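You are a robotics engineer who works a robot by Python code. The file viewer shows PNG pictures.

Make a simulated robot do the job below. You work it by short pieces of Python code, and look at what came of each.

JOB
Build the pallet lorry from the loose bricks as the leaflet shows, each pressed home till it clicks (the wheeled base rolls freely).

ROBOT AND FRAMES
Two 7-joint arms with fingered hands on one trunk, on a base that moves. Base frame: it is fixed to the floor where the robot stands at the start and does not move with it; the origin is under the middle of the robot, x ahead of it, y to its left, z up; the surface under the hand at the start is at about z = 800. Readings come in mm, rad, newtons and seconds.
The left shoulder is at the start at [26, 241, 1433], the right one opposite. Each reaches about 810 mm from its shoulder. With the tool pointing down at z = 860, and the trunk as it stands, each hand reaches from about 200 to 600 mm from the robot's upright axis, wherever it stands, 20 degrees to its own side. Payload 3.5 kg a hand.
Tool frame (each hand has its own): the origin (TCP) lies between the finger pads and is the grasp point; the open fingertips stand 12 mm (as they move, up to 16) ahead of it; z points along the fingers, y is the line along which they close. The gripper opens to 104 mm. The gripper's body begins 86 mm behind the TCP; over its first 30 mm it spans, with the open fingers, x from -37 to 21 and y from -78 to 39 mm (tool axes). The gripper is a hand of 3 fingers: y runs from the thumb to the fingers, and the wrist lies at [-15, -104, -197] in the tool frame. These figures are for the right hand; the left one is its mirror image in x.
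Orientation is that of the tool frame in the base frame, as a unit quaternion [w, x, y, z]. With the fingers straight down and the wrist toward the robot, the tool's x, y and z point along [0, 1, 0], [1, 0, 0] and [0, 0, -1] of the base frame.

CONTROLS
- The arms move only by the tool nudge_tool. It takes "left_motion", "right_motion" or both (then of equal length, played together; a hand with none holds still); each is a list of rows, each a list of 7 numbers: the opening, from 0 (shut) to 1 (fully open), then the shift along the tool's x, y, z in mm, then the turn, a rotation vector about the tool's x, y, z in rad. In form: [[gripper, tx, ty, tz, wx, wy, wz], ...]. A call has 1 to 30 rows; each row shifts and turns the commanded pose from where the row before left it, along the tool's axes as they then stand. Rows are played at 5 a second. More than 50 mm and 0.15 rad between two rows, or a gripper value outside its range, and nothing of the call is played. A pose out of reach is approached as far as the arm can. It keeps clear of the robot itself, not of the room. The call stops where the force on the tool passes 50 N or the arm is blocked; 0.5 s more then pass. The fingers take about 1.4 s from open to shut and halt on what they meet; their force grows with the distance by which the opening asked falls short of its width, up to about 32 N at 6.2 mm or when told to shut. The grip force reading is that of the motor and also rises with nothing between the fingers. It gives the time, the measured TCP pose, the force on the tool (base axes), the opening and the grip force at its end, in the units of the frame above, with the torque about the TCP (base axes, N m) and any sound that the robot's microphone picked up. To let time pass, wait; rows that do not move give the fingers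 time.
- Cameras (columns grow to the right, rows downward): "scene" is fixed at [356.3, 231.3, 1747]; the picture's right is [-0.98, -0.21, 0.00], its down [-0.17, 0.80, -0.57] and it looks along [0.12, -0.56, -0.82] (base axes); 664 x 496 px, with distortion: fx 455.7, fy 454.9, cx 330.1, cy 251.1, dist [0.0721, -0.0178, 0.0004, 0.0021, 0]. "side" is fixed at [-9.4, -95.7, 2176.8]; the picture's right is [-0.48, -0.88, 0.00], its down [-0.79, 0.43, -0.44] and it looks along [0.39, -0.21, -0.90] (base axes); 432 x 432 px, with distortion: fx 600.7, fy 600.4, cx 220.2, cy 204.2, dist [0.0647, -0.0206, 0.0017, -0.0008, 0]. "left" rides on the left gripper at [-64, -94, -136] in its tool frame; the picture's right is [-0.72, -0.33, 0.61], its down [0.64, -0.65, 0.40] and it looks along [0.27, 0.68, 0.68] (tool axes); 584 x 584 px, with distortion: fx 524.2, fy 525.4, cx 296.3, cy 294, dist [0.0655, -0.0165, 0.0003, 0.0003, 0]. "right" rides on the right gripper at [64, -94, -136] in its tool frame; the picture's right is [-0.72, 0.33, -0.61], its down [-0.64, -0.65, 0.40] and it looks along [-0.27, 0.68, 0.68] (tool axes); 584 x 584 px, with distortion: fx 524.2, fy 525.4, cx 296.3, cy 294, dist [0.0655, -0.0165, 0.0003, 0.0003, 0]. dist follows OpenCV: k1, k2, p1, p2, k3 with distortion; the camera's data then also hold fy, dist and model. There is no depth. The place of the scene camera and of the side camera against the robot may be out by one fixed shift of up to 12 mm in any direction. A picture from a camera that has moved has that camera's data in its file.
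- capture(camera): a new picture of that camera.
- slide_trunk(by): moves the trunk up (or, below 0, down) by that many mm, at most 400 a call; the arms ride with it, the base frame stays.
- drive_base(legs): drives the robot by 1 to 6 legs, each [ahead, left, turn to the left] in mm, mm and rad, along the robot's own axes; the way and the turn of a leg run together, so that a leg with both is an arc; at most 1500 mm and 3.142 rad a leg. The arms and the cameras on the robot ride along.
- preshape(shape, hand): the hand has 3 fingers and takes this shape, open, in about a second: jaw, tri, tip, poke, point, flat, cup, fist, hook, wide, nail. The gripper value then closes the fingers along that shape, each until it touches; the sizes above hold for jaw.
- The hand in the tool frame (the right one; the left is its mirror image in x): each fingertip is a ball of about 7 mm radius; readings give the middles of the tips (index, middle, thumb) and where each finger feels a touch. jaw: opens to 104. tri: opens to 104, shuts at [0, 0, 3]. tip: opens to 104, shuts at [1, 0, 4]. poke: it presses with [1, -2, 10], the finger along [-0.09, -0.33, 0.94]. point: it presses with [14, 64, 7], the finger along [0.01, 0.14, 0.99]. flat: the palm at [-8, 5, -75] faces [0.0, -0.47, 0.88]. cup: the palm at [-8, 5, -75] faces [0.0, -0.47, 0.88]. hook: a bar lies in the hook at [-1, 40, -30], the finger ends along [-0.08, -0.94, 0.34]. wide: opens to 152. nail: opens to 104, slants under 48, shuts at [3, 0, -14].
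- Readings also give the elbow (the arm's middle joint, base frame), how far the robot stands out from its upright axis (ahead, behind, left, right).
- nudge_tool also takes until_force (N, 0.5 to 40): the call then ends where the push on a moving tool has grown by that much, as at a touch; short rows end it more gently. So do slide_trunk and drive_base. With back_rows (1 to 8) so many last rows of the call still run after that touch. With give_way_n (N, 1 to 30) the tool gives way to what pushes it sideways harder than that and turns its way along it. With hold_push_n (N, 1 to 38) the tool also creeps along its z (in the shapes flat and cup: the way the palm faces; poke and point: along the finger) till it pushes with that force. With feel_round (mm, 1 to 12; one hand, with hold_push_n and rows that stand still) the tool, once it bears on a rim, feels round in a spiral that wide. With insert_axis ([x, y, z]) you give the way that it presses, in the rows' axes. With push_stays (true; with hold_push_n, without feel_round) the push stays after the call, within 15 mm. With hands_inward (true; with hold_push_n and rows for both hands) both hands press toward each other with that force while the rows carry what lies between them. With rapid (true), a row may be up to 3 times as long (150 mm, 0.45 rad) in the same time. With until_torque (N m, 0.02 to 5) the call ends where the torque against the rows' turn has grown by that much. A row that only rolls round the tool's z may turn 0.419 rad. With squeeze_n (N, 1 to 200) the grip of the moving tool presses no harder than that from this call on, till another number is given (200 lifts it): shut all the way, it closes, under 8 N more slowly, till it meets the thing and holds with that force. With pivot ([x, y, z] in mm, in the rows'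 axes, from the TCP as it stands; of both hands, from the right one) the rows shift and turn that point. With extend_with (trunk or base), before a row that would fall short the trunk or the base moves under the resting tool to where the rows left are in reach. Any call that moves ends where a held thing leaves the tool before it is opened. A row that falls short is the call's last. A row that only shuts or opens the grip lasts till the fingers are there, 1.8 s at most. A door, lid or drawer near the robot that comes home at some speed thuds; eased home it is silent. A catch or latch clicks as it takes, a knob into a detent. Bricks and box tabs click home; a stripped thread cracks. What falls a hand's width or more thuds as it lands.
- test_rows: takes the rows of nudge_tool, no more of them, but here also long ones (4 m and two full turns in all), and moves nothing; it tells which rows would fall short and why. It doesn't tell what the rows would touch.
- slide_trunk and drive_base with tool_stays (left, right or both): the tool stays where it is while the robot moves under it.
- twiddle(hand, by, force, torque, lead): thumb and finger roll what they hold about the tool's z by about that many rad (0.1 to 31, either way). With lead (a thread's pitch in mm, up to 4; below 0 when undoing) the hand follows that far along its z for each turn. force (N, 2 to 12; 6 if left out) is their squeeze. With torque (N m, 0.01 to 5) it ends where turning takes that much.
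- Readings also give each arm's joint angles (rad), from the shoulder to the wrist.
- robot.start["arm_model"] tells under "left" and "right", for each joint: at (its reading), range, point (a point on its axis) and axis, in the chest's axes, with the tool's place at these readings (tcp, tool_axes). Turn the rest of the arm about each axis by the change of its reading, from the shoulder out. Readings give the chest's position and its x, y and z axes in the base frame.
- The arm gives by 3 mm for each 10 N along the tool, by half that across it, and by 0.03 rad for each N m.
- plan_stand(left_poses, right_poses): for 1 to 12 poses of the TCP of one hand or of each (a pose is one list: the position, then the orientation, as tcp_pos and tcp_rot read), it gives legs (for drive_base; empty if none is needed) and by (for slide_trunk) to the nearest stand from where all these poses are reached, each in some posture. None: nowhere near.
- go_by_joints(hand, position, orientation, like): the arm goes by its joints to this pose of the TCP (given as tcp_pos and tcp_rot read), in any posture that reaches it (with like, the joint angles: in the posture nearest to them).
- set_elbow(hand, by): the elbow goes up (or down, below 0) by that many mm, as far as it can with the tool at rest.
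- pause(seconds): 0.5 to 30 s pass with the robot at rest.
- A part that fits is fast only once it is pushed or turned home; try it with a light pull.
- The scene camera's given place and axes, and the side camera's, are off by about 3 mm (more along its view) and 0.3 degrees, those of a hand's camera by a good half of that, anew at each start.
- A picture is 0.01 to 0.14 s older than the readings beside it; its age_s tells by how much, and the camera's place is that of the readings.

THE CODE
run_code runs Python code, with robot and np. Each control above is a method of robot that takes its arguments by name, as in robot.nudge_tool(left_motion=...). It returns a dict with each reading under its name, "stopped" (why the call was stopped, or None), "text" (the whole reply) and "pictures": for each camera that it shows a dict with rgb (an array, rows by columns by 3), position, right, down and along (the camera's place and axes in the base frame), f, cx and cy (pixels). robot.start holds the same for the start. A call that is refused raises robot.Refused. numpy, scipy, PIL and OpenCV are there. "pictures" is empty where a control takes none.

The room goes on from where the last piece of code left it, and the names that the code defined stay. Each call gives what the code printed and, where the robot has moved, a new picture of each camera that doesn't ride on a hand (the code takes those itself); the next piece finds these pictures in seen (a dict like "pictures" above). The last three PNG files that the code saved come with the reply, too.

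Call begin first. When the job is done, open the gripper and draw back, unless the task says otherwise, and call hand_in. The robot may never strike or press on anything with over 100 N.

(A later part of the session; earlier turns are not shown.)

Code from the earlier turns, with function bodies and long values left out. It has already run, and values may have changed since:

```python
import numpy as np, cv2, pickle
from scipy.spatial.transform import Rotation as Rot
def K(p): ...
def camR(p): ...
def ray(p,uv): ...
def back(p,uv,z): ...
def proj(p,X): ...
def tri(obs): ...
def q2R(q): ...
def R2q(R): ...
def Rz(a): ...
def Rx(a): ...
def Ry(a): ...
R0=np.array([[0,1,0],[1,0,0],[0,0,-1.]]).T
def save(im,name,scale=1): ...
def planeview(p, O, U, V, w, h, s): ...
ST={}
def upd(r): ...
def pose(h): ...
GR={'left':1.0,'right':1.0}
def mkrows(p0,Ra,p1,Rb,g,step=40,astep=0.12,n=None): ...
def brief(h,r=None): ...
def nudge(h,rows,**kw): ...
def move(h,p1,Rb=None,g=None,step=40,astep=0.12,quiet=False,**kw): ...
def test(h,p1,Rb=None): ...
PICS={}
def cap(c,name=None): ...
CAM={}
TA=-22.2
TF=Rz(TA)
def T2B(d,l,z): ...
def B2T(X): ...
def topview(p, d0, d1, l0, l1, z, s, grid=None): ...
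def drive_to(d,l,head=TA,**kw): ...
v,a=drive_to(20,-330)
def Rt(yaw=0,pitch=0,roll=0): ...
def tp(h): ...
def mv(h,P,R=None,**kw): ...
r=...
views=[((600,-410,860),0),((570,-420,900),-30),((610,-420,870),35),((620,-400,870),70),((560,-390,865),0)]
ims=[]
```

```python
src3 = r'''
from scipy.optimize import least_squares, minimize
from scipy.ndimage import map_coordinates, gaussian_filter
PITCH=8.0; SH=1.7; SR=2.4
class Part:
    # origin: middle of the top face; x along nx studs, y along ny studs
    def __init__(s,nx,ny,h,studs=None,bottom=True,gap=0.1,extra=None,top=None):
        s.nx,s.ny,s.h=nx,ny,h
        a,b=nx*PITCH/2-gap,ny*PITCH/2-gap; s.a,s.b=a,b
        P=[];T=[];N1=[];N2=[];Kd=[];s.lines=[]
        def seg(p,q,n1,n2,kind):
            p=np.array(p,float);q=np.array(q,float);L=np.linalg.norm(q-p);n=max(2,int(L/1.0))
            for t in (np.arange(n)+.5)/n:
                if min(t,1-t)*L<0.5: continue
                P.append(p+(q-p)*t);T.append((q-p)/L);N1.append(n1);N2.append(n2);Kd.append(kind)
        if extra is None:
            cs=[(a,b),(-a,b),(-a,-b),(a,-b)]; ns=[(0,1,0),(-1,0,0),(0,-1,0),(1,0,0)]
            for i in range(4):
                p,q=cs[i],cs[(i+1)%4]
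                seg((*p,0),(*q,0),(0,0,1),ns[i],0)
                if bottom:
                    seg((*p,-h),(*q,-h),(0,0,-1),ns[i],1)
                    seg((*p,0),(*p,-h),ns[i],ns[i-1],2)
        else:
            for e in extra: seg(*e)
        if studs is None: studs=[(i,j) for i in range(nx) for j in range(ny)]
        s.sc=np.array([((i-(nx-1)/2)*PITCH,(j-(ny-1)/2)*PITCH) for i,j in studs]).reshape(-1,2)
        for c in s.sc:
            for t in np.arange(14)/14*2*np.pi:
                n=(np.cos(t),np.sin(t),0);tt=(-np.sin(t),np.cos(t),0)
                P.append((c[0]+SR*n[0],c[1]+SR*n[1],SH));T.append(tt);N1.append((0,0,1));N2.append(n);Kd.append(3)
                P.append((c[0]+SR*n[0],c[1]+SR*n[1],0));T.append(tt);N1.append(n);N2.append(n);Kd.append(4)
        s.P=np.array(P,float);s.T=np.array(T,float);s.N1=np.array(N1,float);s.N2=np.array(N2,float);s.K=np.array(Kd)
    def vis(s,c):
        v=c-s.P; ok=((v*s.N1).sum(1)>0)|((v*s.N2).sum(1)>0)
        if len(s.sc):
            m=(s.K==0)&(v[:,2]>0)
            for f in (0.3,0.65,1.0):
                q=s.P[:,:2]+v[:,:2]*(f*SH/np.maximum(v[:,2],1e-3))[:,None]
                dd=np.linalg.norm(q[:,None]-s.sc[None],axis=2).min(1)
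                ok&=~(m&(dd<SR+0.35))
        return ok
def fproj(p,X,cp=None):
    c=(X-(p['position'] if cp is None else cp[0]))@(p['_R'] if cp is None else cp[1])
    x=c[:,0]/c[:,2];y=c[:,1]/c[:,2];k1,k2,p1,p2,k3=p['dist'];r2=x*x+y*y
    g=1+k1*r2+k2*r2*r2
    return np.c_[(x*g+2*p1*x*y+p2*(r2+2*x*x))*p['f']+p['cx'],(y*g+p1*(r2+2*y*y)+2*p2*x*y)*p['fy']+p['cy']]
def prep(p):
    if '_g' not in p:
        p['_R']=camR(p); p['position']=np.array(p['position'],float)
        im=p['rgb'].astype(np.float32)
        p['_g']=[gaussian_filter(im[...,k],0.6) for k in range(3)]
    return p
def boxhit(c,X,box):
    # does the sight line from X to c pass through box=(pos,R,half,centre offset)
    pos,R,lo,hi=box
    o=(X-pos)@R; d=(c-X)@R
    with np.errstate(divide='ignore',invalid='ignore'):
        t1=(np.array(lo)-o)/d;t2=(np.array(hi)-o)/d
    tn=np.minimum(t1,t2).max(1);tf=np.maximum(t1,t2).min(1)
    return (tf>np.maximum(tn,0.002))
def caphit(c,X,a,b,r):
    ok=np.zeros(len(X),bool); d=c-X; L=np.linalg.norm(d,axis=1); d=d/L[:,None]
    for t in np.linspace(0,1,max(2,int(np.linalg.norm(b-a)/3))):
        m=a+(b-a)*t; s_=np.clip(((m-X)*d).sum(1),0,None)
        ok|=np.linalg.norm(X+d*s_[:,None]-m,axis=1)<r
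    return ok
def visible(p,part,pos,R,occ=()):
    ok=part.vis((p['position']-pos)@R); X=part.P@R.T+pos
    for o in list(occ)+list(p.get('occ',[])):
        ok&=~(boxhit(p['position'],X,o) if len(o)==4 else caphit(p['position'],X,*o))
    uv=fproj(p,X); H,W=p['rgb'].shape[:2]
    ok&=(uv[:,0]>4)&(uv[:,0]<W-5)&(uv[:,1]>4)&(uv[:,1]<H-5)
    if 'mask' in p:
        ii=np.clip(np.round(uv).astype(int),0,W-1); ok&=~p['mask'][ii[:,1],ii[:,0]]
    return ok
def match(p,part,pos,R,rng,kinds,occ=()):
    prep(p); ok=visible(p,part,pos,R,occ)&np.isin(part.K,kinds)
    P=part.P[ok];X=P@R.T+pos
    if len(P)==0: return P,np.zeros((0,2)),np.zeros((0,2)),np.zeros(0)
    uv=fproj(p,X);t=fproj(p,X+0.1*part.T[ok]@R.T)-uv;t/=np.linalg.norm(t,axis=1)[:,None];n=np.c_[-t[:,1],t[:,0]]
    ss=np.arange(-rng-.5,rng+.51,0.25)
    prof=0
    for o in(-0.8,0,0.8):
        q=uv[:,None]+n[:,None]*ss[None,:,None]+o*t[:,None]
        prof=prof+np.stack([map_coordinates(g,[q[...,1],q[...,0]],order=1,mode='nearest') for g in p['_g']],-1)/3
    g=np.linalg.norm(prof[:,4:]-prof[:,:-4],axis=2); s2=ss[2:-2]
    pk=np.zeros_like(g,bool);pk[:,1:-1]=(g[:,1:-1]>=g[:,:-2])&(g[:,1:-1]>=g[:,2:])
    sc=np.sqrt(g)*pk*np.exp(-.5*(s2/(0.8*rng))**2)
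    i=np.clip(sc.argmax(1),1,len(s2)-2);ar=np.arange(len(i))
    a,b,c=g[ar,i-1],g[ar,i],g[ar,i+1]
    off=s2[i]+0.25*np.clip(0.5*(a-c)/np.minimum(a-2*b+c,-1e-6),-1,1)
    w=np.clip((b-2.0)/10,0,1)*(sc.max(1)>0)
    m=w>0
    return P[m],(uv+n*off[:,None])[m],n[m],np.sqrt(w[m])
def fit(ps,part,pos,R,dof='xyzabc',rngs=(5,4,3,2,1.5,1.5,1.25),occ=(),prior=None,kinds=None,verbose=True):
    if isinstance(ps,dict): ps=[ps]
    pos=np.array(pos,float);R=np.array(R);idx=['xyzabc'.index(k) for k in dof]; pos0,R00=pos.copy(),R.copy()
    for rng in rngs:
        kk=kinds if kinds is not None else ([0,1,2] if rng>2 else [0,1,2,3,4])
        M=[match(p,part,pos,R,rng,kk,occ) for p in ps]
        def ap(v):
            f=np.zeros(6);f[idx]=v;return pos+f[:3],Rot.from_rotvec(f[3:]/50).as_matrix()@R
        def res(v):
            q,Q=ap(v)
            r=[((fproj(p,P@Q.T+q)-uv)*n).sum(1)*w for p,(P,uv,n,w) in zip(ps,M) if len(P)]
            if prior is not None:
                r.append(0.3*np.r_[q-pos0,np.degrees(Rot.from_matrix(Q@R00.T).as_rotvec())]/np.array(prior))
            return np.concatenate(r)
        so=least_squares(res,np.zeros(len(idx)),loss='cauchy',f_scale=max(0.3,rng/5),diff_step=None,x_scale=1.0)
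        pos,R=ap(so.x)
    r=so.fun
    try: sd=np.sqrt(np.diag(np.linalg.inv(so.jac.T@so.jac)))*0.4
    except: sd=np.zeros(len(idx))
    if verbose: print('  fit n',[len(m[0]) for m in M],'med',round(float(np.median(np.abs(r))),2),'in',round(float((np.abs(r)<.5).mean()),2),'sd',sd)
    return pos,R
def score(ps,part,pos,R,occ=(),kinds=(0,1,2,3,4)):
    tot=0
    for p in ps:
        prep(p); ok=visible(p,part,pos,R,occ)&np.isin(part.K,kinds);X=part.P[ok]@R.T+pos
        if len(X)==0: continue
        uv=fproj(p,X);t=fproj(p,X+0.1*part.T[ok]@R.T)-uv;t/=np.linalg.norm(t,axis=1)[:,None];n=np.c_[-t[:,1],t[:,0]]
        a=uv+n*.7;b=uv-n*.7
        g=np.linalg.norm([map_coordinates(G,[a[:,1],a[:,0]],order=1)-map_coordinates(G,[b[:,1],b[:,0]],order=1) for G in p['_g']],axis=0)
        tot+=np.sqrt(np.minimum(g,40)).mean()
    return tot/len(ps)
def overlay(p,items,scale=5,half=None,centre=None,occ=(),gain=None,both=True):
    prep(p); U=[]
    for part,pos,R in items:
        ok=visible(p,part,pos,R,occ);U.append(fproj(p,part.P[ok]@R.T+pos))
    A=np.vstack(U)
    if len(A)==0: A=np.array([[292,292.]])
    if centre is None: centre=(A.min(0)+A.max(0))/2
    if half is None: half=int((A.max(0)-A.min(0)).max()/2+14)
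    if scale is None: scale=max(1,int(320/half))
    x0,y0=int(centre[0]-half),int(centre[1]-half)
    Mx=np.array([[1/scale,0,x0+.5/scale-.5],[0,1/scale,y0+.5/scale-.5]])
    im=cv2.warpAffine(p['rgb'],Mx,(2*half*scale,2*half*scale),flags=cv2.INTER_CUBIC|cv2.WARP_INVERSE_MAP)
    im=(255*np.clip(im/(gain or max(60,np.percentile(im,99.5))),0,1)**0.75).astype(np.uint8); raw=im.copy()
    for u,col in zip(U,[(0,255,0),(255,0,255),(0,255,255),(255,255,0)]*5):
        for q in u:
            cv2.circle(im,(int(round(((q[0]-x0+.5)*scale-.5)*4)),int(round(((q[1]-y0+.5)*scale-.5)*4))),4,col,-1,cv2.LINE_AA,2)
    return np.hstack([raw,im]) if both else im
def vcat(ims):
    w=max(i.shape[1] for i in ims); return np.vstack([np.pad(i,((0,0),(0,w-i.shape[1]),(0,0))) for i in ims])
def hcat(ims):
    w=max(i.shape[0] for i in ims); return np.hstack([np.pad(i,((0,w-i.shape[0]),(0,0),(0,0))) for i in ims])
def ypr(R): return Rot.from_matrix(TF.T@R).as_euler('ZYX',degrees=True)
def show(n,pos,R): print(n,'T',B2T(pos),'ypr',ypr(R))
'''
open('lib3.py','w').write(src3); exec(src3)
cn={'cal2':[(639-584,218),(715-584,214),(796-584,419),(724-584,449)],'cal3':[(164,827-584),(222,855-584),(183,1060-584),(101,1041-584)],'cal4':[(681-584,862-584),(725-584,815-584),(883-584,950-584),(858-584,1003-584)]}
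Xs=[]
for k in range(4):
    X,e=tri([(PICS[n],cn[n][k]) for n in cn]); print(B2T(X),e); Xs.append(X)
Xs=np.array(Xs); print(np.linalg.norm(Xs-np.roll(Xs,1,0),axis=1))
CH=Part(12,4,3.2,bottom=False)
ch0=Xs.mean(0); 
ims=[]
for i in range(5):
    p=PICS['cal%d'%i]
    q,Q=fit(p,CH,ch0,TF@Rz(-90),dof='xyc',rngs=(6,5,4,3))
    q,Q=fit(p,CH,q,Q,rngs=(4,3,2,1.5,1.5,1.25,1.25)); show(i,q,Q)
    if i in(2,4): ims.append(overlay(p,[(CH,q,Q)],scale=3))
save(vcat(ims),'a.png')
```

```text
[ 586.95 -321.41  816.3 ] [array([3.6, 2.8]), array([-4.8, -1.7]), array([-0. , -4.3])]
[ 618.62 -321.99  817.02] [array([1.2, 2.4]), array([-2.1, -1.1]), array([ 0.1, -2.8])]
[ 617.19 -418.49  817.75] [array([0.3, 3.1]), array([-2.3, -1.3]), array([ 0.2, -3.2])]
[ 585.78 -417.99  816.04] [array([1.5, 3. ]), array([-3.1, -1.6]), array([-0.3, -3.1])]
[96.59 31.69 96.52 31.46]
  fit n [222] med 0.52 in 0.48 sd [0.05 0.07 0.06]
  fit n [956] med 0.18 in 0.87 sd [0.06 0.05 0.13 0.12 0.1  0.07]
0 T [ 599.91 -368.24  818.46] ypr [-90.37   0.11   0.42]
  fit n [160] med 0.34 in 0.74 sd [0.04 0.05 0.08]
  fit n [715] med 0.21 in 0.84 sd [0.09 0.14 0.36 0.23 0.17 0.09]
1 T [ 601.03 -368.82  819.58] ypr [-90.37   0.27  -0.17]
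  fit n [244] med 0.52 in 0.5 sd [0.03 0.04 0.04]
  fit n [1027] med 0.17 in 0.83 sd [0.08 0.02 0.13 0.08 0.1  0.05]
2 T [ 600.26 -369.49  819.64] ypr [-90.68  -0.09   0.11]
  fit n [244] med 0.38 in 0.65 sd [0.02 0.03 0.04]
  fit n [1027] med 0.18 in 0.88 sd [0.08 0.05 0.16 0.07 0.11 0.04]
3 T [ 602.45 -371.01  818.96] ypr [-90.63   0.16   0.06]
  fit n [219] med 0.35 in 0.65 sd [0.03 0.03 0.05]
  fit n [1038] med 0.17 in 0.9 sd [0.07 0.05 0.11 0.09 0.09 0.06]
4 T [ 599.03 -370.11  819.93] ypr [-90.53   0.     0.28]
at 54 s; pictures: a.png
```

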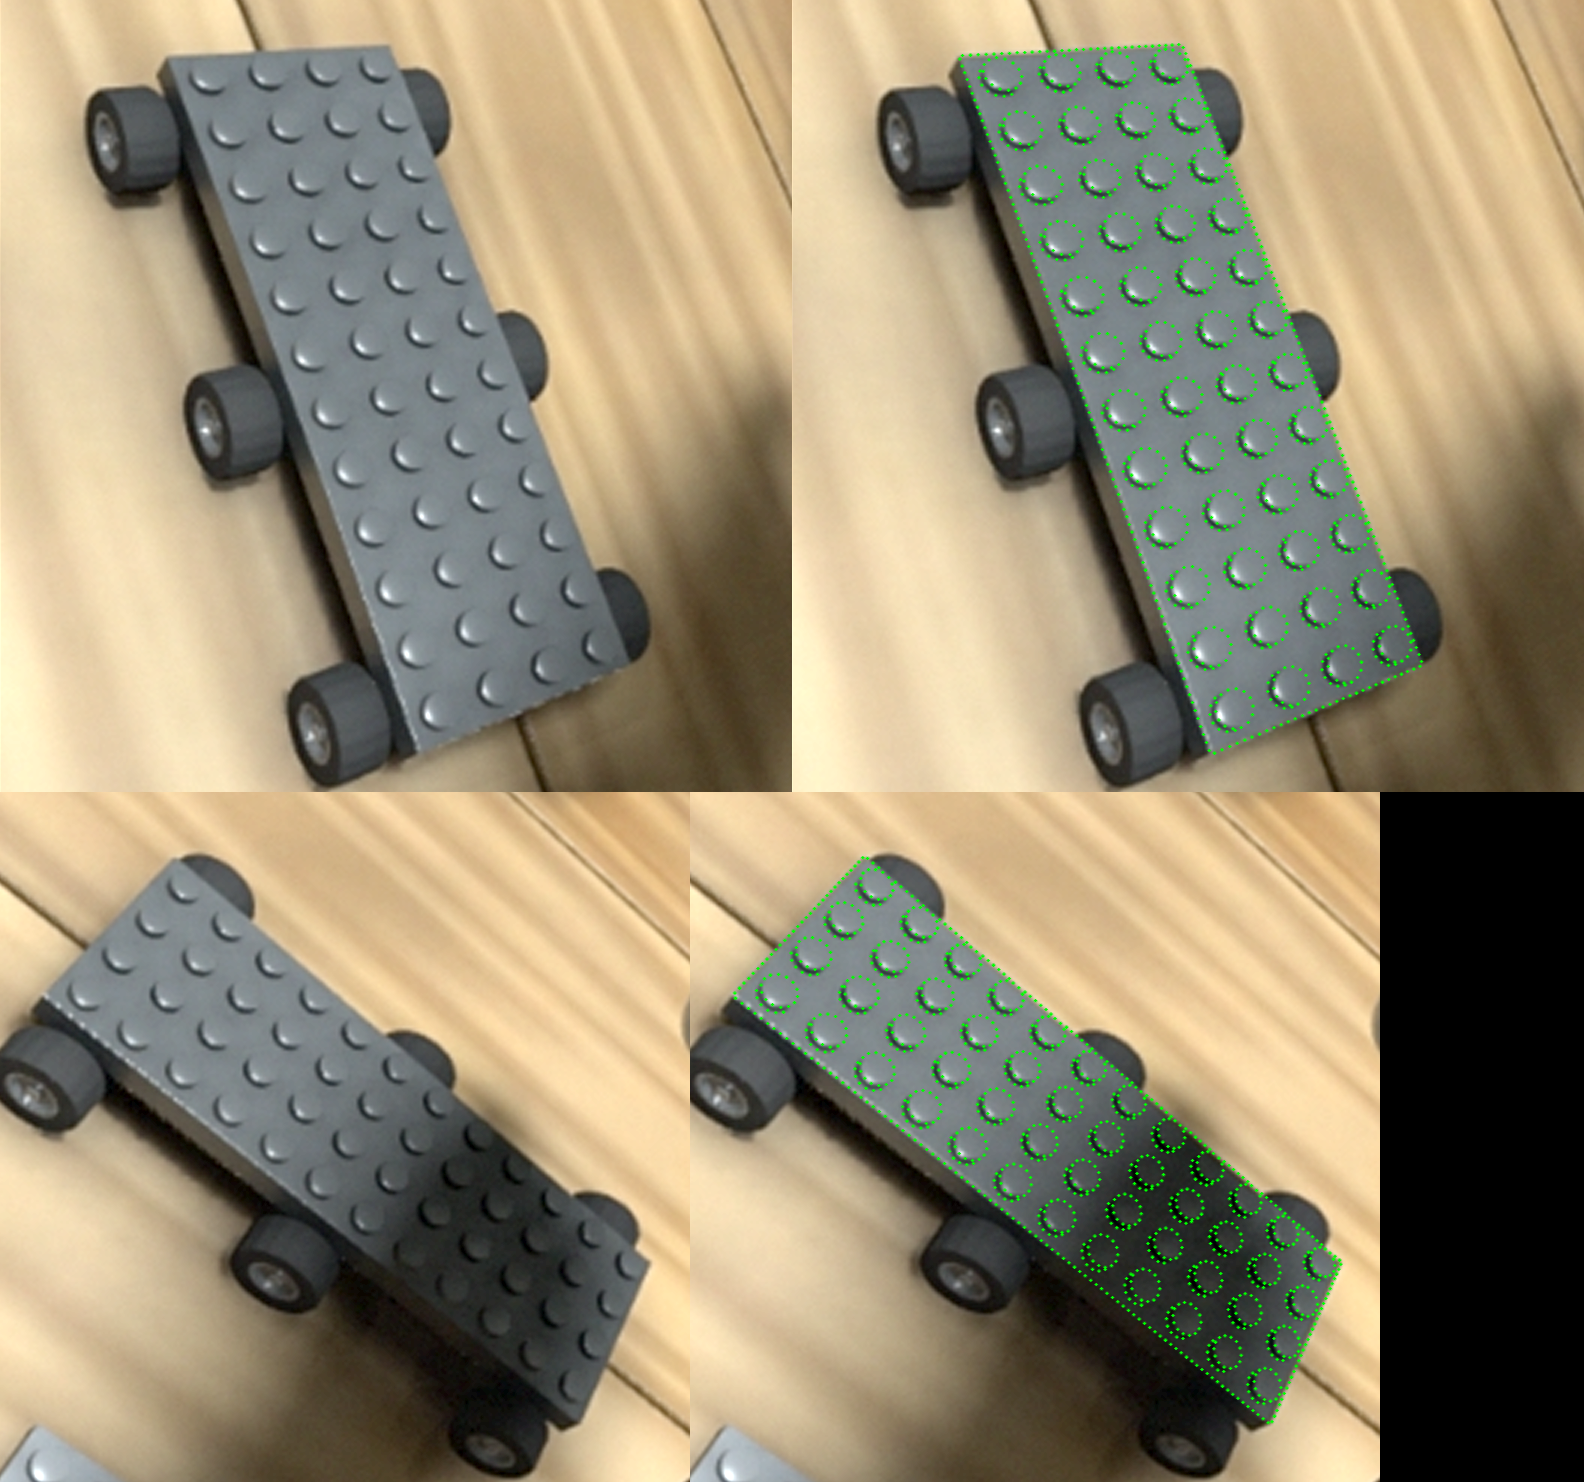

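```python
def rel(p,q,Q): return p['_R'].T@(q-p['position']), p['_R'].T@Q
OBS=[]
def addobs(p,q0=None,Q0=None):
    q,Q=fit(p,CH,ch0 if q0 is None else q0,TF@Rz(-90.5) if Q0 is None else Q0,dof='xyc',rngs=(8,6,5,4,3),verbose=False)
    q,Q=fit(p,CH,q,Q,rngs=(4,3,2,1.5,1.5,1.25,1.25),verbose=False); return q,Q
for i in range(5):
    p=PICS['cal%d'%i]; q,Q=addobs(p); OBS.append((p,*rel(p,q,Q)))
ch0=T2B(600.5,-369.5,819.3)
mv('right',(590,-410,865),Rt(15))
prev=None
for d in [(0,0,0),(0,0,0),(0.5,0,0),(0.5,0,0),(0.5,0,0),(-0.5,0,0),(-1,0,0),(0,1,0),(0,0.5,0),(0,-1.5,0),(0,0,2),(0,0,-2),(5,0,0),(-5,0,0)]:
    nudge('right',[[1,*map(float,d),0,0,0],[1,0,0,0,0,0,0]])
    p=cap('right'); q,Q=addobs(p); c,Cq=rel(p,q,Q); OBS.append((p,c,Cq))
    # chassis in tool frame
    ct=np.array([64,-94,-136])+CAM['right'][1]@c
    if prev is None: prev=ct; t0=p['tcp']; c0=p['position']
    print(d,'seen',prev-ct,'tcp',p['R'].T@(p['tcp']-t0),'cam',p['R'].T@(p['position']-c0),B2T(q),ypr(Q))
```

```text
right t 56.8 pos [ 392.2 -603.2  865.1] F [-1.1, -0.7, -0.2] T [-0.03, 0.02, 0.0] w 97.6 gf 0.1 stop None
   err [ 0.85 -0.67  0.1 ] [0.18 0.31 0.23]
(0, 0, 0) seen [0. 0. 0.] tcp [0. 0. 0.] cam [0. 0. 0.] [ 601.15 -368.57  820.11] [-90.65  -0.27   0.51]
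(0, 0, 0) seen [ 0.09 -0.02 -0.01] tcp [ 0.1  -0.01  0.1 ] cam [ 0.1  -0.01  0.  ] [ 601.15 -368.55  820.09] [-90.63  -0.24   0.51]
(0.5, 0, 0) seen [ 0.89 -0.32  0.01] tcp [ 0.99 -0.12 -0.2 ] cam [ 1.03 -0.63  0.01] [ 600.52 -368.35  819.93] [-90.7   -0.12   0.39]
(0.5, 0, 0) seen [1.47 0.69 0.01] tcp [2.49 1.41 0.31] cam [ 2.27 -0.38  0.41] [ 599.81 -367.74  819.66] [-90.74  -0.22   0.45]
(0.5, 0, 0) seen [ 2.25  0.25 -0.04] tcp [ 2.57 -0.42  0.41] cam [ 1.9  -0.03  1.51] [ 600.58 -368.89  818.32] [-90.7   -0.18   0.38]
(-0.5, 0, 0) seen [ 1.23 -0.31  0.95] tcp [ 1.87 -0.33  0.11] cam [ 1.31 -1.57  1.51] [ 599.29 -368.42  819.15] [-90.72  -0.18   0.29]
(-1, 0, 0) seen [0.21 0.03 1.02] tcp [ 0.92 -0.61  1.41] cam [-1.66 -0.29  2.39] [ 600.73 -370.22  818.35] [-90.68  -0.19   0.27]
(0, 1, 0) seen [0.52 1.05 0.94] tcp [0.88 0.6  0.4 ] cam [-1.03  0.74  2.09] [ 600.9  -370.    818.73] [-90.62  -0.17   0.32]
(0, 0.5, 0) seen [0.88 1.93 0.88] tcp [1.27 1.36 1.5 ] cam [0.71 1.73 2.  ] [ 600.69 -368.87  818.79] [-90.73  -0.21   0.4 ]
(0, -1.5, 0) seen [0.51 0.59 0.76] tcp [0.54 0.34 0.5 ] cam [-0.39 -0.65  2.  ] [ 599.74 -369.51  818.59] [-90.69  -0.17   0.38]
(0, 0, 2) seen [1.33 0.42 2.19] tcp [ 1.8  -0.02  2.31] cam [ 0.22 -1.33  3.21] [ 599.61 -369.9   819.01] [-90.64  -0.24   0.4 ]
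(0, 0, -2) seen [0.82 0.44 0.75] tcp [ 0.05 -0.4   1.  ] cam [-0.01  0.01  1.3 ] [ 600.82 -369.38  819.47] [-90.72  -0.17   0.47]
(5, 0, 0) seen [ 5.23 -0.16  0.91] tcp [ 5.59 -0.39  0.52] cam [ 3.48 -0.32  1.62] [ 600.89 -370.76  819.05] [-90.68  -0.25   0.32]
(-5, 0, 0) seen [1.07 0.   0.15] tcp [ 1.22  0.86 -0.5 ] cam [-0.5   0.06  0.5 ] [ 601.12 -370.    819.43] [-90.73  -0.2    0.34]
at 71 s; pictures: scene, side
```

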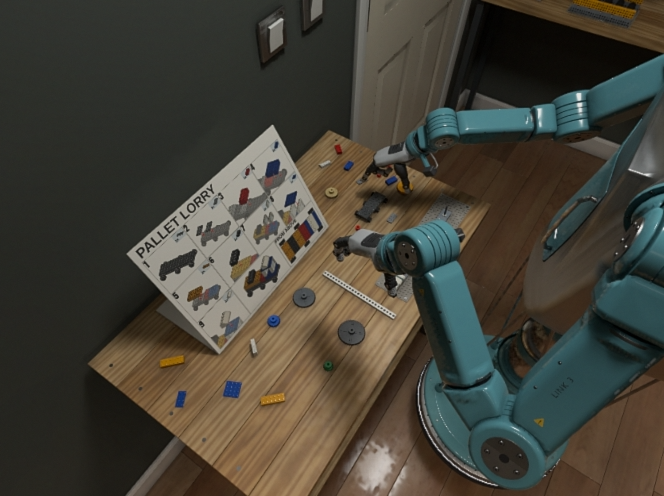

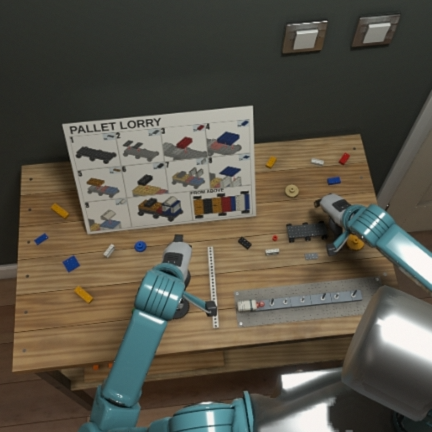

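```python
def nommount(h):
    sx=1 if h=='right' else -1
    return np.array([64*sx,-94,-136.]),CAM[h][1]
extra=[((590,-400,880),Rt(10,-20,0)),((600,-400,880),Rt(20,18,0)),((590,-400,880),Rt(20,0,20)),((600,-400,880),Rt(20,0,-20)),((610,-400,880),Rt(60,-10,10)),((560,-370,870),Rt(-25,0,0)),((615,-385,860),Rt(85,0,0))]
for i,(P,R) in enumerate(extra):
    t=test('right',T2B(*P),R)
    if 'every row' not in t: print(i,t[:200]); continue
    mv('right',P,R,quiet=True)
    for k in range(2):
        nudge('right',[[1,2*(1-2*k),0,0,0,0,0],[1,0,0,0,0,0,0]])
        p=cap('right','calb%d'%i); q,Q=addobs(p); n=visible(p,CH,q,Q).sum(); s=score([p],CH,q,Q); print(i,B2T(q),ypr(Q),n,round(s,2))
        if n>800: OBS.append((p,*rel(p,q,Q)))
def handeye(h,OBS,wts=None):
    m0,M0=nommount(h)
    def res(v):
        m=m0+v[:3];M=Rot.from_rotvec(v[3:6]/1000).as_matrix()@M0
        q=ch0+v[6:9];Q=TF@Rz(-90.5+v[9])
        r=[v[:3]/1.7,v[3:6]/4]
        for k,(p,c,Cq) in enumerate(OBS):
            w=1 if wts is None else wts[k]
            r.append(w*(p['tcp']+p['R']@(m+M@c)-q)/0.7)
            r.append(w*Rot.from_matrix(p['R']@M@Cq@Q.T).as_rotvec()*1000/4)
        return np.concatenate(r)
    so=least_squares(res,np.zeros(10),loss='soft_l1'); v=so.x
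    print('mount',m0+v[:3],'rot',v[3:6],'ch',B2T(ch0+v[6:9]),-90.5+v[9],'sd',np.sqrt(np.diag(np.linalg.inv(so.jac.T@so.jac))))
    print(so.fun[6:].reshape(-1,6)*np.array([.7,.7,.7,4,4,4]))
    return m0+v[:3],Rot.from_rotvec(v[3:6]/1000).as_matrix()@M0
MOUNT={}
MOUNT['right']=handeye('right',OBS,[1]*5+[0.5]*14+[1]*20)
```

```text
0 [ 599.19 -369.87  819.43] [-90.56  -0.08   0.4 ] 1221 3.93
0 [ 599.67 -368.94  818.3 ] [-90.62   0.06   0.3 ] 1217 3.87
1 [ 601.57 -369.34  819.  ] [-90.9   -1.23   0.03] 1250 3.27
1 [ 601.25 -368.46  820.56] [-90.96  -1.22   0.08] 1256 3.31
2 [ 600.94 -369.96  818.87] [-90.86  -0.36   0.09] 1258 3.64
2 [ 600.81 -370.61  818.94] [-90.94  -0.33   0.46] 1258 3.78
3 [ 599.51 -367.38  818.89] [-90.5   -0.04   0.24] 1228 3.38
3 [ 600.7  -368.74  818.98] [-90.46   0.11   0.28] 1230 3.54
4 [ 600.75 -369.58  818.53] [-90.56   0.24   0.16] 1246 4.26
4 [ 600.44 -370.74  818.13] [-90.6    0.1    0.14] 1246 4.21
5 [ 601.16 -369.32  819.55] [-90.43  -0.02   0.14] 1248 3.71
5 [ 599.53 -368.88  819.54] [-90.63   0.04  -0.  ] 1250 3.67
6 [ 600.47 -370.88  818.85] [-90.56   0.08   0.03] 1249 4.09
6 [ 600.4  -369.83  819.49] [-90.61   0.19   0.08] 1248 4.03
mount [  63.    -92.77 -134.45] rot [ 4.15  0.81 -4.49] ch [ 602.54 -368.56  816.38] -90.41274785213709 sd [0.55 0.4  1.08 0.99 1.02 3.69 0.34 0.34 1.08 0.22]
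[[  0.32   0.74  -0.33   3.45   0.17  -0.5 ]
 [ -0.46  -0.35   0.34   8.39   0.82   3.45]
 [  2.02   2.08  -3.99 -26.31 -26.95  -7.87]
 [ -0.2   -0.29  -0.79   1.1    0.43   1.44]
 [ -0.47  -0.97   0.06   3.33  -2.98   3.11]
 [  0.13  -0.26   0.08  -1.25  -1.14  -0.78]
 [  0.17  -0.22   0.07  -0.4   -1.98  -0.57]
 [  0.23  -0.22   0.18  -0.78  -1.08  -0.54]
 [  0.59   0.24  -0.02  -1.13  -1.38  -1.21]
 [ -0.18  -0.06  -0.14  -1.08  -1.1   -0.55]
 [  0.2    0.09   0.54  -0.95  -1.48  -1.03]
 [ -0.11   0.17  -0.07  -0.52  -1.43  -0.77]
 [ -0.03  -0.02   0.39   0.15  -1.45  -0.56]
 [ -0.09  -0.    -0.18  -0.32  -1.89  -0.7 ]
 [  0.04  -0.2    0.25  -0.62  -1.91  -0.76]
 [ -0.01   0.03   0.07  -0.52  -1.31  -0.82]
 [ -0.33  -0.59  -0.05  -1.06  -1.2   -0.71]
 [  0.05  -0.06   0.27  -0.42  -1.37  -0.09]
 [  0.6   -0.2    0.44  -0.47  -1.79  -0.9 ]
 [ -1.17   0.51  -0.19   1.02  -1.74   3.02]
 [ -0.53  -1.23   0.78   1.02  -1.73   2.92]
 [  1.14   0.39   0.97 -14.88  10.59  -6.61]
 [ -0.75   0.69  -0.04 -15.78   9.93  -7.06]
 [ -0.01   1.2    1.02  -3.62   1.23  -5.56]
 [ -0.91  -0.57  -0.38  -6.4   -0.9   -2.35]
 [  0.43  -0.52   0.95   1.62   0.2    2.5 ]
 [ -0.33   0.7   -0.36   2.19   1.01   1.75]
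 [  0.02  -0.36   0.31   3.25  -0.95   2.18]
 [ -0.03   0.58   0.4    1.11  -0.73   1.87]
 [ -0.02   0.22  -1.44   2.04   1.78   0.17]
 [  1.3   -0.15  -0.19   3.48   0.62   0.26]
 [  0.07  -0.61  -0.29  -0.86  -0.36   1.05]
 [  0.32  -0.06  -0.92  -0.96  -0.16   1.19]]
at 105 s; pictures: scene, side
```

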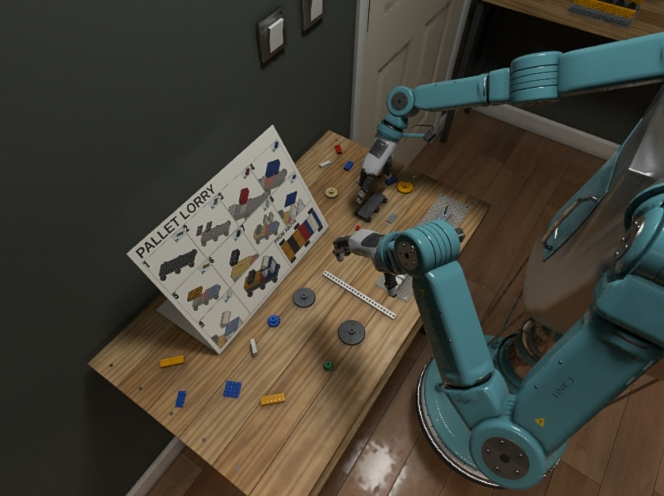

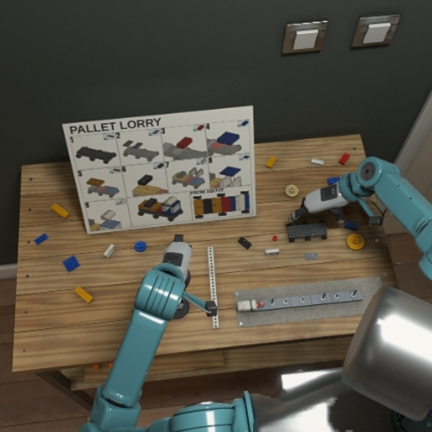

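```python
def rfit(ps,part,pos,R,dof='xyzabc',spread=2.0,dyaw=2,n=6,occ=(),prior=None,verbose=True,seed=0):
    if isinstance(ps,dict): ps=[ps]
    rg=np.random.default_rng(seed); best=[]
    # coarse search on the score
    cands=[]
    sub=[k for k in dof if k in 'xyzc']
    for i in range(n*25):
        d=rg.uniform(-1,1,4)*(i>0)
        q=np.array(pos)+spread*np.array([d[0]*('x' in dof),d[1]*('y' in dof),0.5*d[2]*('z' in dof)]);Q=Rz(d[3]*dyaw*('c' in dof))@R
        cands.append((score(ps,part,q,Q,occ),i,q,Q))
    cands.sort(key=lambda c:-c[0])
    for s,i,q,Q in cands[:n]:
        q,Q=fit(ps,part,q,Q,dof=''.join(sub),rngs=(3,2,1.5),occ=occ,verbose=False,prior=[3,3,1.5,3,3,5])
        q,Q=fit(ps,part,q,Q,dof=dof,rngs=(2,1.5,1.25),occ=occ,verbose=False,prior=prior)
        best.append((score(ps,part,q,Q,occ),i,q,Q))
    best.sort(key=lambda c:-c[0]); s,i,q,Q=best[0]
    q,Q=fit(ps,part,q,Q,dof=dof,rngs=(1.5,1.25,1.25),occ=occ,verbose=verbose,prior=prior)
    if verbose: print('  scores',np.array([b[0] for b in best]))
    return q,Q
import time; t0=time.time()
for k in (2,21,22):
    p=OBS[k][0]; q,Q=rfit(p,CH,ch0,TF@Rz(-90.5),n=3); show(k,q,Q); OBS[k]=(p,*rel(p,q,Q))
print(time.time()-t0)
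import io,contextlib
MOUNT['right']=handeye('right',OBS,[1]*5+[0.5]*14+[1]*20)
mv('right',(560,-560,930),Rt(30))
OBSL=[]
lv=[((570,-330,880),Rt(-20)),((600,-330,870),Rt(-50)),((610,-340,870),Rt(-85)),((590,-340,880),Rt(-40,-20,0)),((590,-340,880),Rt(-40,0,20)),((590,-340,880),Rt(-40,15,-15)),((570,-360,870),Rt(5))]
ims=[]
for i,(P,R) in enumerate(lv):
    t=test('left',T2B(*P),R)
    if 'every row' not in t: print(i,t[:200]); continue
    mv('left',P,R,quiet=True)
    for k in range(2):
        nudge('left',[[1,2*(1-2*k),0,0,0,0,0],[1,0,0,0,0,0,0]])
        p=cap('left','call%d'%i); q,Q=rfit(p,CH,ch0,TF@Rz(-90.5),n=3,spread=3,verbose=False); n=visible(p,CH,q,Q).sum(); s=score([p],CH,q,Q); print(i,B2T(q),ypr(Q),n,round(s,2))
        if n>800: OBSL.append((p,*rel(p,q,Q)))
    ims.append(overlay(p,[(CH,q,Q)],scale=2,both=False))
save(vcat([hcat(ims[:4]),hcat(ims[4:])]),'a.png')
MOUNT['left']=handeye('left',OBSL)
```

```text
fit n [1026] med 0.17 in 0.82 sd [0.08 0.02 0.13 0.08 0.1  0.05]
  scores [3.99 3.99 3.99]
2 T [ 600.26 -369.49  819.63] ypr [-90.68  -0.08   0.11]
  fit n [1125] med 0.22 in 0.77 sd [0.04 0.03 0.12 0.17 0.18 0.05]
  scores [3.29 3.28 3.28]
21 T [ 601.57 -369.34  819.  ] ypr [-90.9   -1.24   0.03]
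  fit n [1130] med 0.22 in 0.76 sd [0.04 0.03 0.12 0.17 0.18 0.05]
  scores [3.33 3.33 3.33]
22 T [ 601.25 -368.46  820.55] ypr [-90.96  -1.23   0.09]
5.449169397354126
mount [  63.1   -92.73 -134.45] rot [ 4.01  0.56 -3.64] ch [ 602.52 -368.62  816.43] -90.45064114534449 sd [0.53 0.4  1.07 0.97 0.99 3.5  0.34 0.34 1.06 0.21]
[[  0.39   0.74  -0.36   3.16   0.14  -0.69]
 [ -0.41  -0.38   0.3    8.13   0.93   3.26]
 [ -0.49   0.9   -0.47  -1.28  -1.52  -0.83]
 [ -0.1   -0.24  -0.81   1.03   0.15   1.25]
 [ -0.42  -1.     0.05   3.04  -3.01   2.93]
 [  0.17  -0.26   0.07  -1.39  -1.19  -0.87]
 [  0.21  -0.22   0.06  -0.54  -2.03  -0.66]
 [  0.27  -0.22   0.17  -0.91  -1.13  -0.63]
 [  0.63   0.24  -0.03  -1.26  -1.42  -1.31]
 [ -0.14  -0.06  -0.15  -1.22  -1.15  -0.64]
 [  0.24   0.09   0.53  -1.09  -1.53  -1.13]
 [ -0.07   0.17  -0.08  -0.66  -1.48  -0.86]
 [  0.01  -0.02   0.38   0.01  -1.5   -0.65]
 [ -0.05  -0.    -0.19  -0.45  -1.94  -0.8 ]
 [  0.08  -0.2    0.24  -0.76  -1.96  -0.85]
 [  0.03   0.03   0.05  -0.65  -1.36  -0.91]
 [ -0.29  -0.59  -0.06  -1.2   -1.25  -0.8 ]
 [  0.09  -0.07   0.26  -0.56  -1.42  -0.18]
 [  0.64  -0.21   0.43  -0.61  -1.84  -0.99]
 [ -1.11   0.53  -0.2    1.04  -1.89   2.79]
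 [ -0.46  -1.22   0.77   1.04  -1.87   2.69]
 [  1.22   0.38   0.94 -15.44  10.54  -6.68]
 [ -0.67   0.68  -0.08 -16.51   9.79  -7.19]
 [  0.05   1.19   0.99  -3.87   1.4   -5.75]
 [ -0.85  -0.57  -0.41  -6.65  -0.73  -2.53]
 [  0.52  -0.5    0.93   1.36  -0.21   2.4 ]
 [ -0.24   0.72  -0.37   1.92   0.6    1.65]
 [  0.11  -0.33   0.29   3.16  -1.01   1.95]
 [  0.06   0.62   0.38   1.03  -0.78   1.64]
 [ -0.     0.2   -1.46   1.77   1.88  -0.02]
 [  1.31  -0.17  -0.2    3.21   0.71   0.07]
 [  0.15  -0.56  -0.31  -0.87  -0.65   0.86]
 [  0.41  -0.01  -0.93  -0.97  -0.46   1.01]]
right t 108.7 pos [ 307.8 -730.8  931.8] F [-0.8, -0.8, 0.5] T [-0.02, 0.02, 0.01] w 97.6 gf 0.1 stop None
   err [ 0.9  -0.72  1.8 ] [ 0.18 -0.31 -0.1 ]
0 [ 601.38 -368.07  816.58] [-90.18   0.46   0.89] 1243 3.21
0 [ 601.35 -367.62  816.39] [-90.16   0.49   0.84] 1244 3.18
1 [ 600.93 -374.48  816.29] [-90.3    0.22   0.25] 1257 3.21
1 [ 601.23 -374.08  817.45] [-90.27   0.15   0.46] 1256 3.24
2 left hand would fall short: row 5, 6 (row 5: the arm is stretched; short by 2.0 mm and 0.052 rad; the last pose is in reach with the trunk moved by -150.0 mm; with extend_with the robot looks for a pl
3 [ 608.83 -374.4   814.93] [-90.63  -0.21   0.46] 1203 2.88
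3 [ 608.79 -373.97  814.81] [-90.44  -0.14   0.47] 1202 2.68
4 [ 600.76 -367.23  815.41] [-90.46   0.13   0.48] 1220 3.0
4 [ 601.82 -366.81  815.48] [-90.54  -0.01   0.54] 1220 2.93
5 [ 601.98 -367.34  815.55] [-90.44  -0.07   0.87] 1251 3.27
5 [ 600.67 -365.64  818.73] [-90.45  -0.    -0.99] 1251 3.45
6 [ 601.72 -368.62  817.53] [-90.9   -0.32   0.53] 1256 3.19
6 [ 600.04 -369.2   816.14] [-90.97  -0.4    0.18] 1246 3.07
mount [ -63.68  -92.29 -141.13] rot [ 3.86 -4.22  1.05] ch [ 601.11 -370.67  820.94] -90.65303703358234 sd [0.96 0.97 2.18 1.58 1.57 3.36 0.91 0.94 2.1  0.21]
[[ -0.32   0.71  -1.7    2.42  -8.66   3.79]
 [ -0.03   0.42  -0.14   0.64  -7.26   2.55]
 [ -3.69  -4.32  -0.09   5.96  -0.29   2.32]
 [ -3.57  -6.1    0.88   3.61  -3.2    2.49]
 [  4.71  -7.55  -0.4   -5.94  -0.26  -5.08]
 [  4.17  -7.83   0.38  -4.65  -0.91  -2.96]
 [ -0.71   1.2   -0.88   0.6   -2.03   2.68]
 [ -0.13   1.17  -0.81  -0.49  -0.75   2.14]
 [  1.76   0.44  -0.03  -4.9   -6.4   -1.11]
 [  1.45   2.16   1.29   6.44  23.61   0.64]
 [ -0.08  -0.22   0.52 -12.56   0.69  -8.11]
 [ -0.28  -0.11   0.5  -13.35   1.76  -8.53]]
at 149 s; pictures: scene, side, a.png
```

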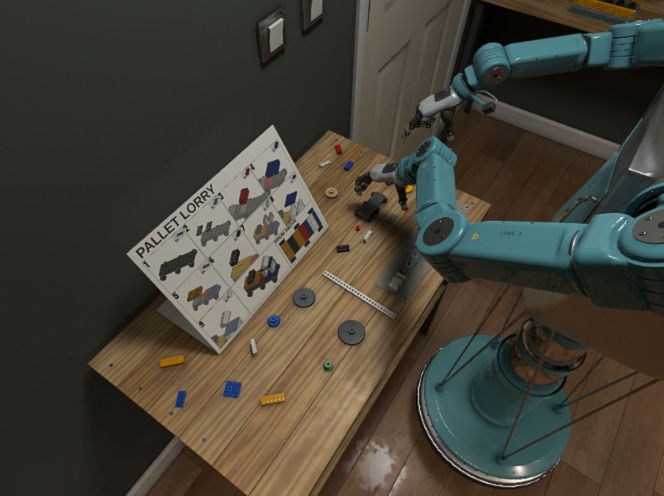

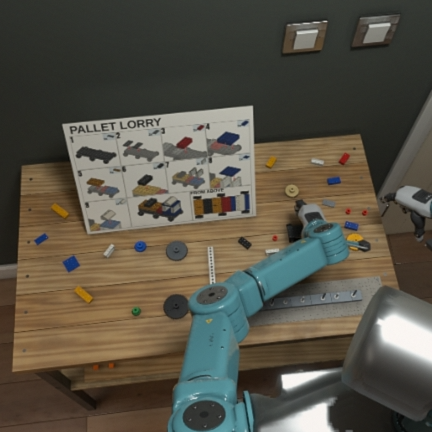

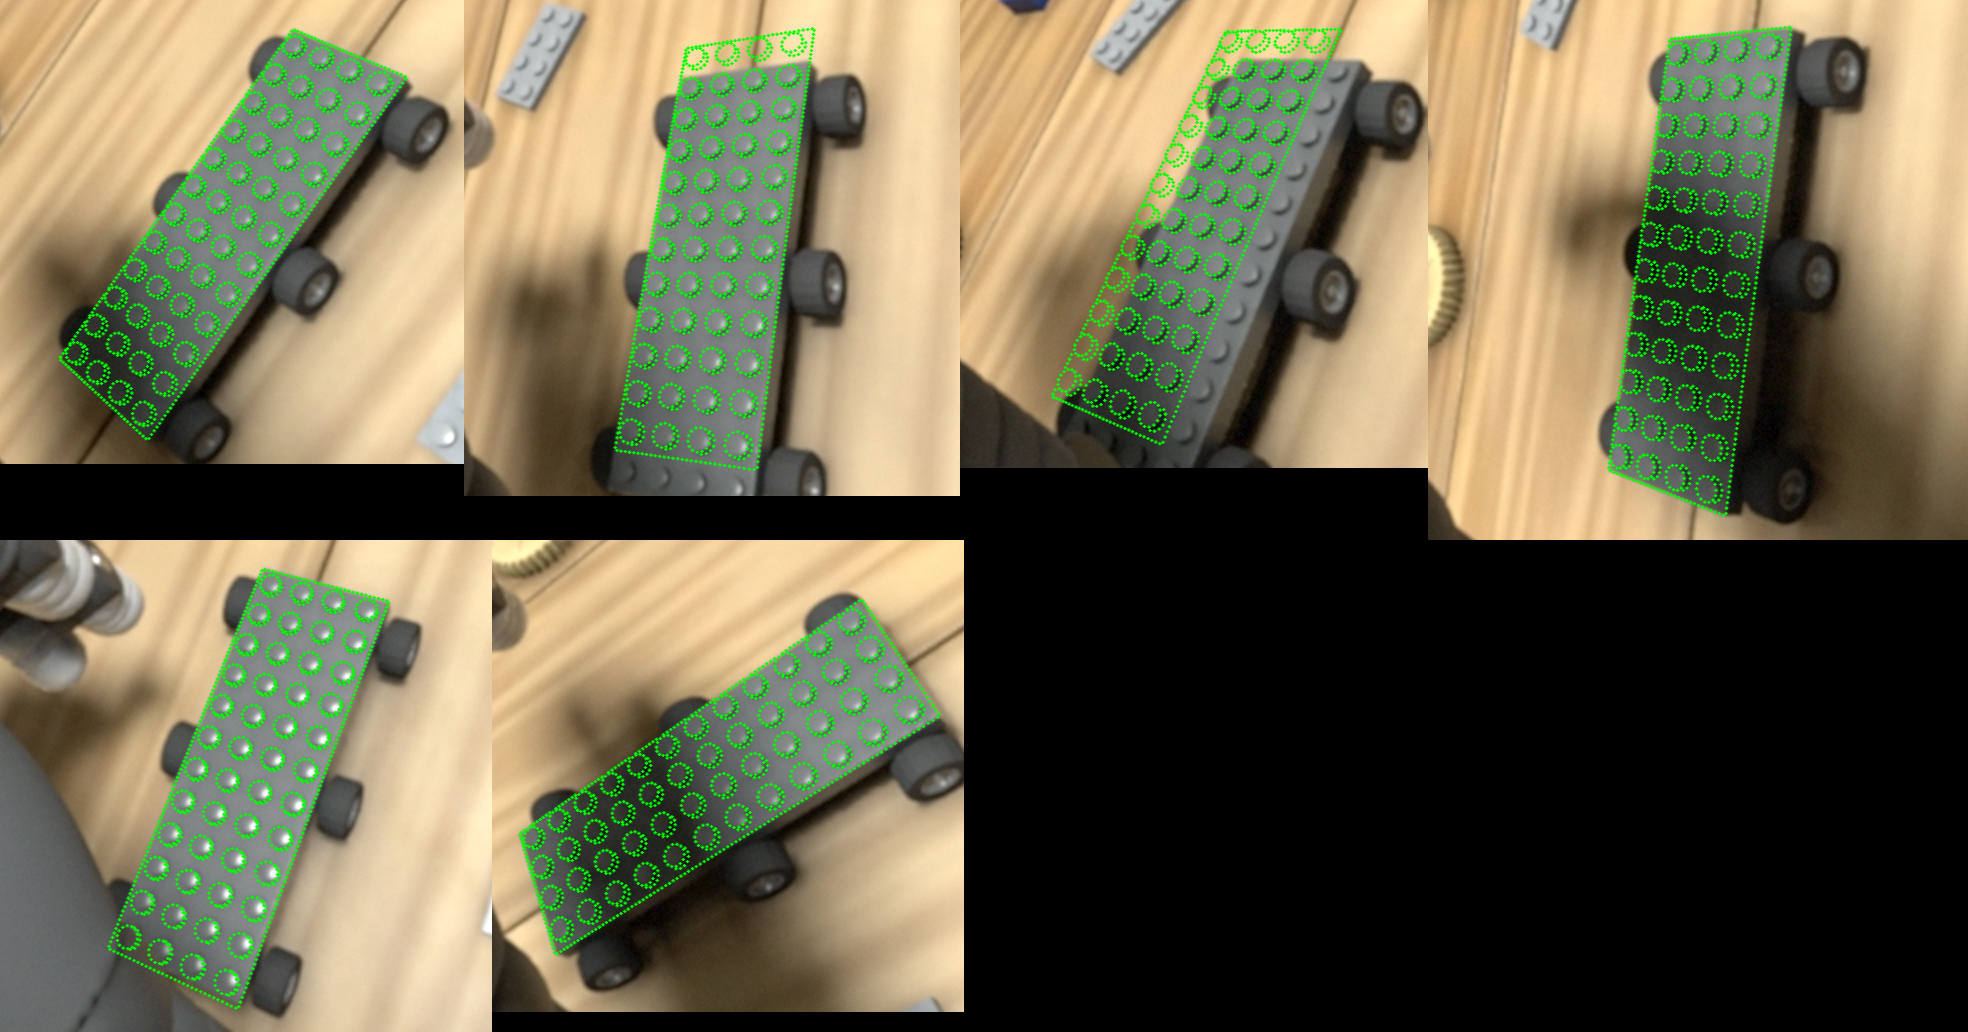

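```python
for k in range(len(OBSL)):
    p=OBSL[k][0]; q,Q=rfit(p,CH,T2B(601.3,-367.3,816),TF@Rz(-90.5),n=3,spread=1.5,dyaw=0.5,verbose=False,prior=[5,5,5,.15,.15,1]); show(k,q,Q); OBSL[k]=(p,*rel(p,q,Q))
MOUNT['left']=handeye('left',OBSL)
def cap(c,name=None):
    p=robot.capture(camera=c)['pictures'][c]
    if c in('left','right'):
        p['tcp'],p['R']=pose(c); p['given']=(np.array(p['position']),camR(p)); p['h']=c
        m,M=MOUNT[c]; p['position']=p['tcp']+p['R']@m; C_=p['R']@M
        p['right'],p['down'],p['along']=C_.T
        p['tips']=np.array(ST[c+'_fingertips'])
    if name: PICS[name]=p
    return prep(p)
mv('left',(540,-260,900),Rt(-35,-10,0))
# where would the left camera see well?
p=cap('left')
for uv in [(400,200),(420,300),(350,120)]:
    print(uv,B2T(p['position']+ray(p,uv)[0]*220))
print(B2T(p['position']))
```

```text
0 T [ 601.39 -368.07  816.57] ypr [-90.2    0.43   0.89]
1 T [ 601.35 -367.61  816.38] ypr [-90.19   0.44   0.84]
2 T [ 600.62 -366.21  816.95] ypr [-90.21   0.46   0.08]
3 T [ 601.29 -366.14  817.43] ypr [-90.17   0.32   0.5 ]
4 T [ 600.54 -366.23  815.16] ypr [-90.28   0.15   0.6 ]
5 T [ 600.7 -365.9  814.8] ypr [-90.19   0.15   0.68]
6 T [ 600.76 -367.23  815.41] ypr [-90.46   0.13   0.47]
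7 T [ 601.82 -366.81  815.49] ypr [-90.54  -0.     0.53]
8 T [ 601.45 -365.43  817.62] ypr [-90.37   0.02  -0.83]
9 T [ 600.71 -365.65  818.61] ypr [-90.49  -0.16  -0.85]
10 T [ 601.71 -368.63  817.54] ypr [-90.9   -0.32   0.53]
11 T [ 600.05 -369.2   816.13] ypr [-90.96  -0.39   0.19]
mount [ -61.8   -90.66 -137.45] rot [ 2.3  -4.31  0.73] ch [ 603.11 -368.65  817.9 ] -90.56875343477869 sd [0.89 0.76 0.93 1.52 1.76 3.44 0.66 0.76 0.92 0.2 ]
[[ -0.24  -0.28  -2.16   0.7   -9.47   2.24]
 [  0.05  -0.56  -0.6   -1.26  -8.     0.87]
 [ -1.02   1.09   0.15   9.44   0.48   2.78]
 [ -0.68  -1.13   0.44   4.65  -5.42   3.01]
 [  0.63   0.27   0.23  -2.61  -5.45  -0.23]
 [  0.25  -0.18   0.77  -2.89  -6.85   0.2 ]
 [  0.19  -0.21  -0.5   -0.78  -2.61   1.  ]
 [  0.77  -0.23  -0.42  -1.86  -1.34   0.48]
 [  0.61   0.99   0.86   6.85  19.73  -0.75]
 [  0.07   0.72  -0.02   1.75  21.69  -0.87]
 [ -0.31  -0.07   0.08 -13.08  -0.67  -9.29]
 [ -0.49   0.05   0.03 -13.75   0.14  -9.6 ]]
left t 153.2 pos [ 401.2 -444.9  900. ] F [0.7, -1.1, 0.4] T [0.0, 0.0, -0.01] w 103.7 gf 0.0 stop None
   err [-0.53 -0.14  0.  ] [0.05 0.09 0.07]
(400, 200) [ 560.34 -348.43  894.  ]
(420, 300) [ 552.37 -318.38  866.93]
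(350, 120) [ 572.1  -363.69  925.79]
[ 411.63 -246.22 1019.85]
at 153 s; pictures: scene, side
```

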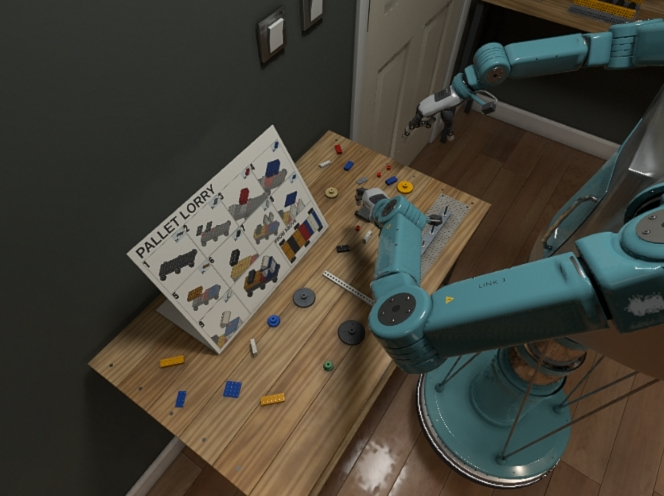

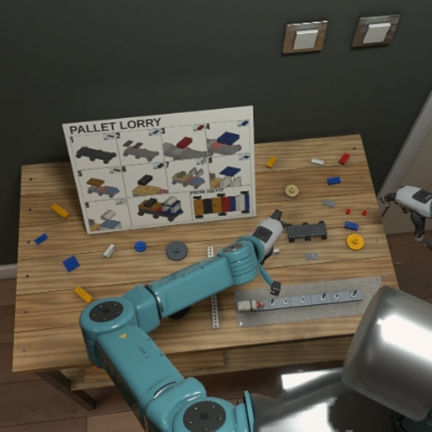

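```python
P=(565,-415,945); print(proj(p,T2B(*P)))
mv('right',P,Rt(45))
ims=[]
for sh,g in [('nail',0.40),('nail',0.3),('tip',0.3),('poke',None)]:
    if ST['right_shape']!=sh: upd(robot.preshape(shape=sh,hand='right')); GR['right']=1
    if g is not None: nudge('right',[[g,0,0,0,0,0,0]])
    print(sh,ST['right_fingertips'],ST['right_grip_width'])
    p=cap('left'); t,R=pose('right'); uv=proj(p,t)
    im=overlay(p,[(CH,ch0,TF)],scale=3,half=110,centre=uv,both=False)
    for f in ST['right_fingertips']:
        u=(proj(p,t+R@np.array(f))-np.floor(uv-110))*3; cv2.circle(im,(int(u[0]),int(u[1])),3,(255,0,0),-1)
    ims.append(im)
save(vcat([hcat(ims[:2]),hcat(ims[2:])]),'a.png')
```

```text
[392.8  -25.46]
right t 156.6 pos [ 365.  -598.2  943.1] F [0.8, 0.3, 0.6] T [-0.01, -0.04, 0.03] w 97.6 gf 0.1 stop None
   err [-1.31 -0.48 -1.9 ] [-0.22  0.29  0.04]
nail [[1.0, 26.5, -14.1], [-8.7, -3.0, -47.5], [0.7, -28.6, -14.7]] 40.3
nail [[2.4, 22.9, -14.7], [-8.7, -3.0, -47.5], [2.1, -24.2, -14.6]] 32.5
tip [[0.3, 19.6, 4.3], [-8.7, -3.0, -47.5], [-0.3, -20.7, 2.2]] 28.0
poke [[0.5, 4.4, 4.2], [-9.1, -4.0, -43.3], [11.7, 1.3, -37.7]] 0.0
at 164 s; pictures: scene, side, a.png
```

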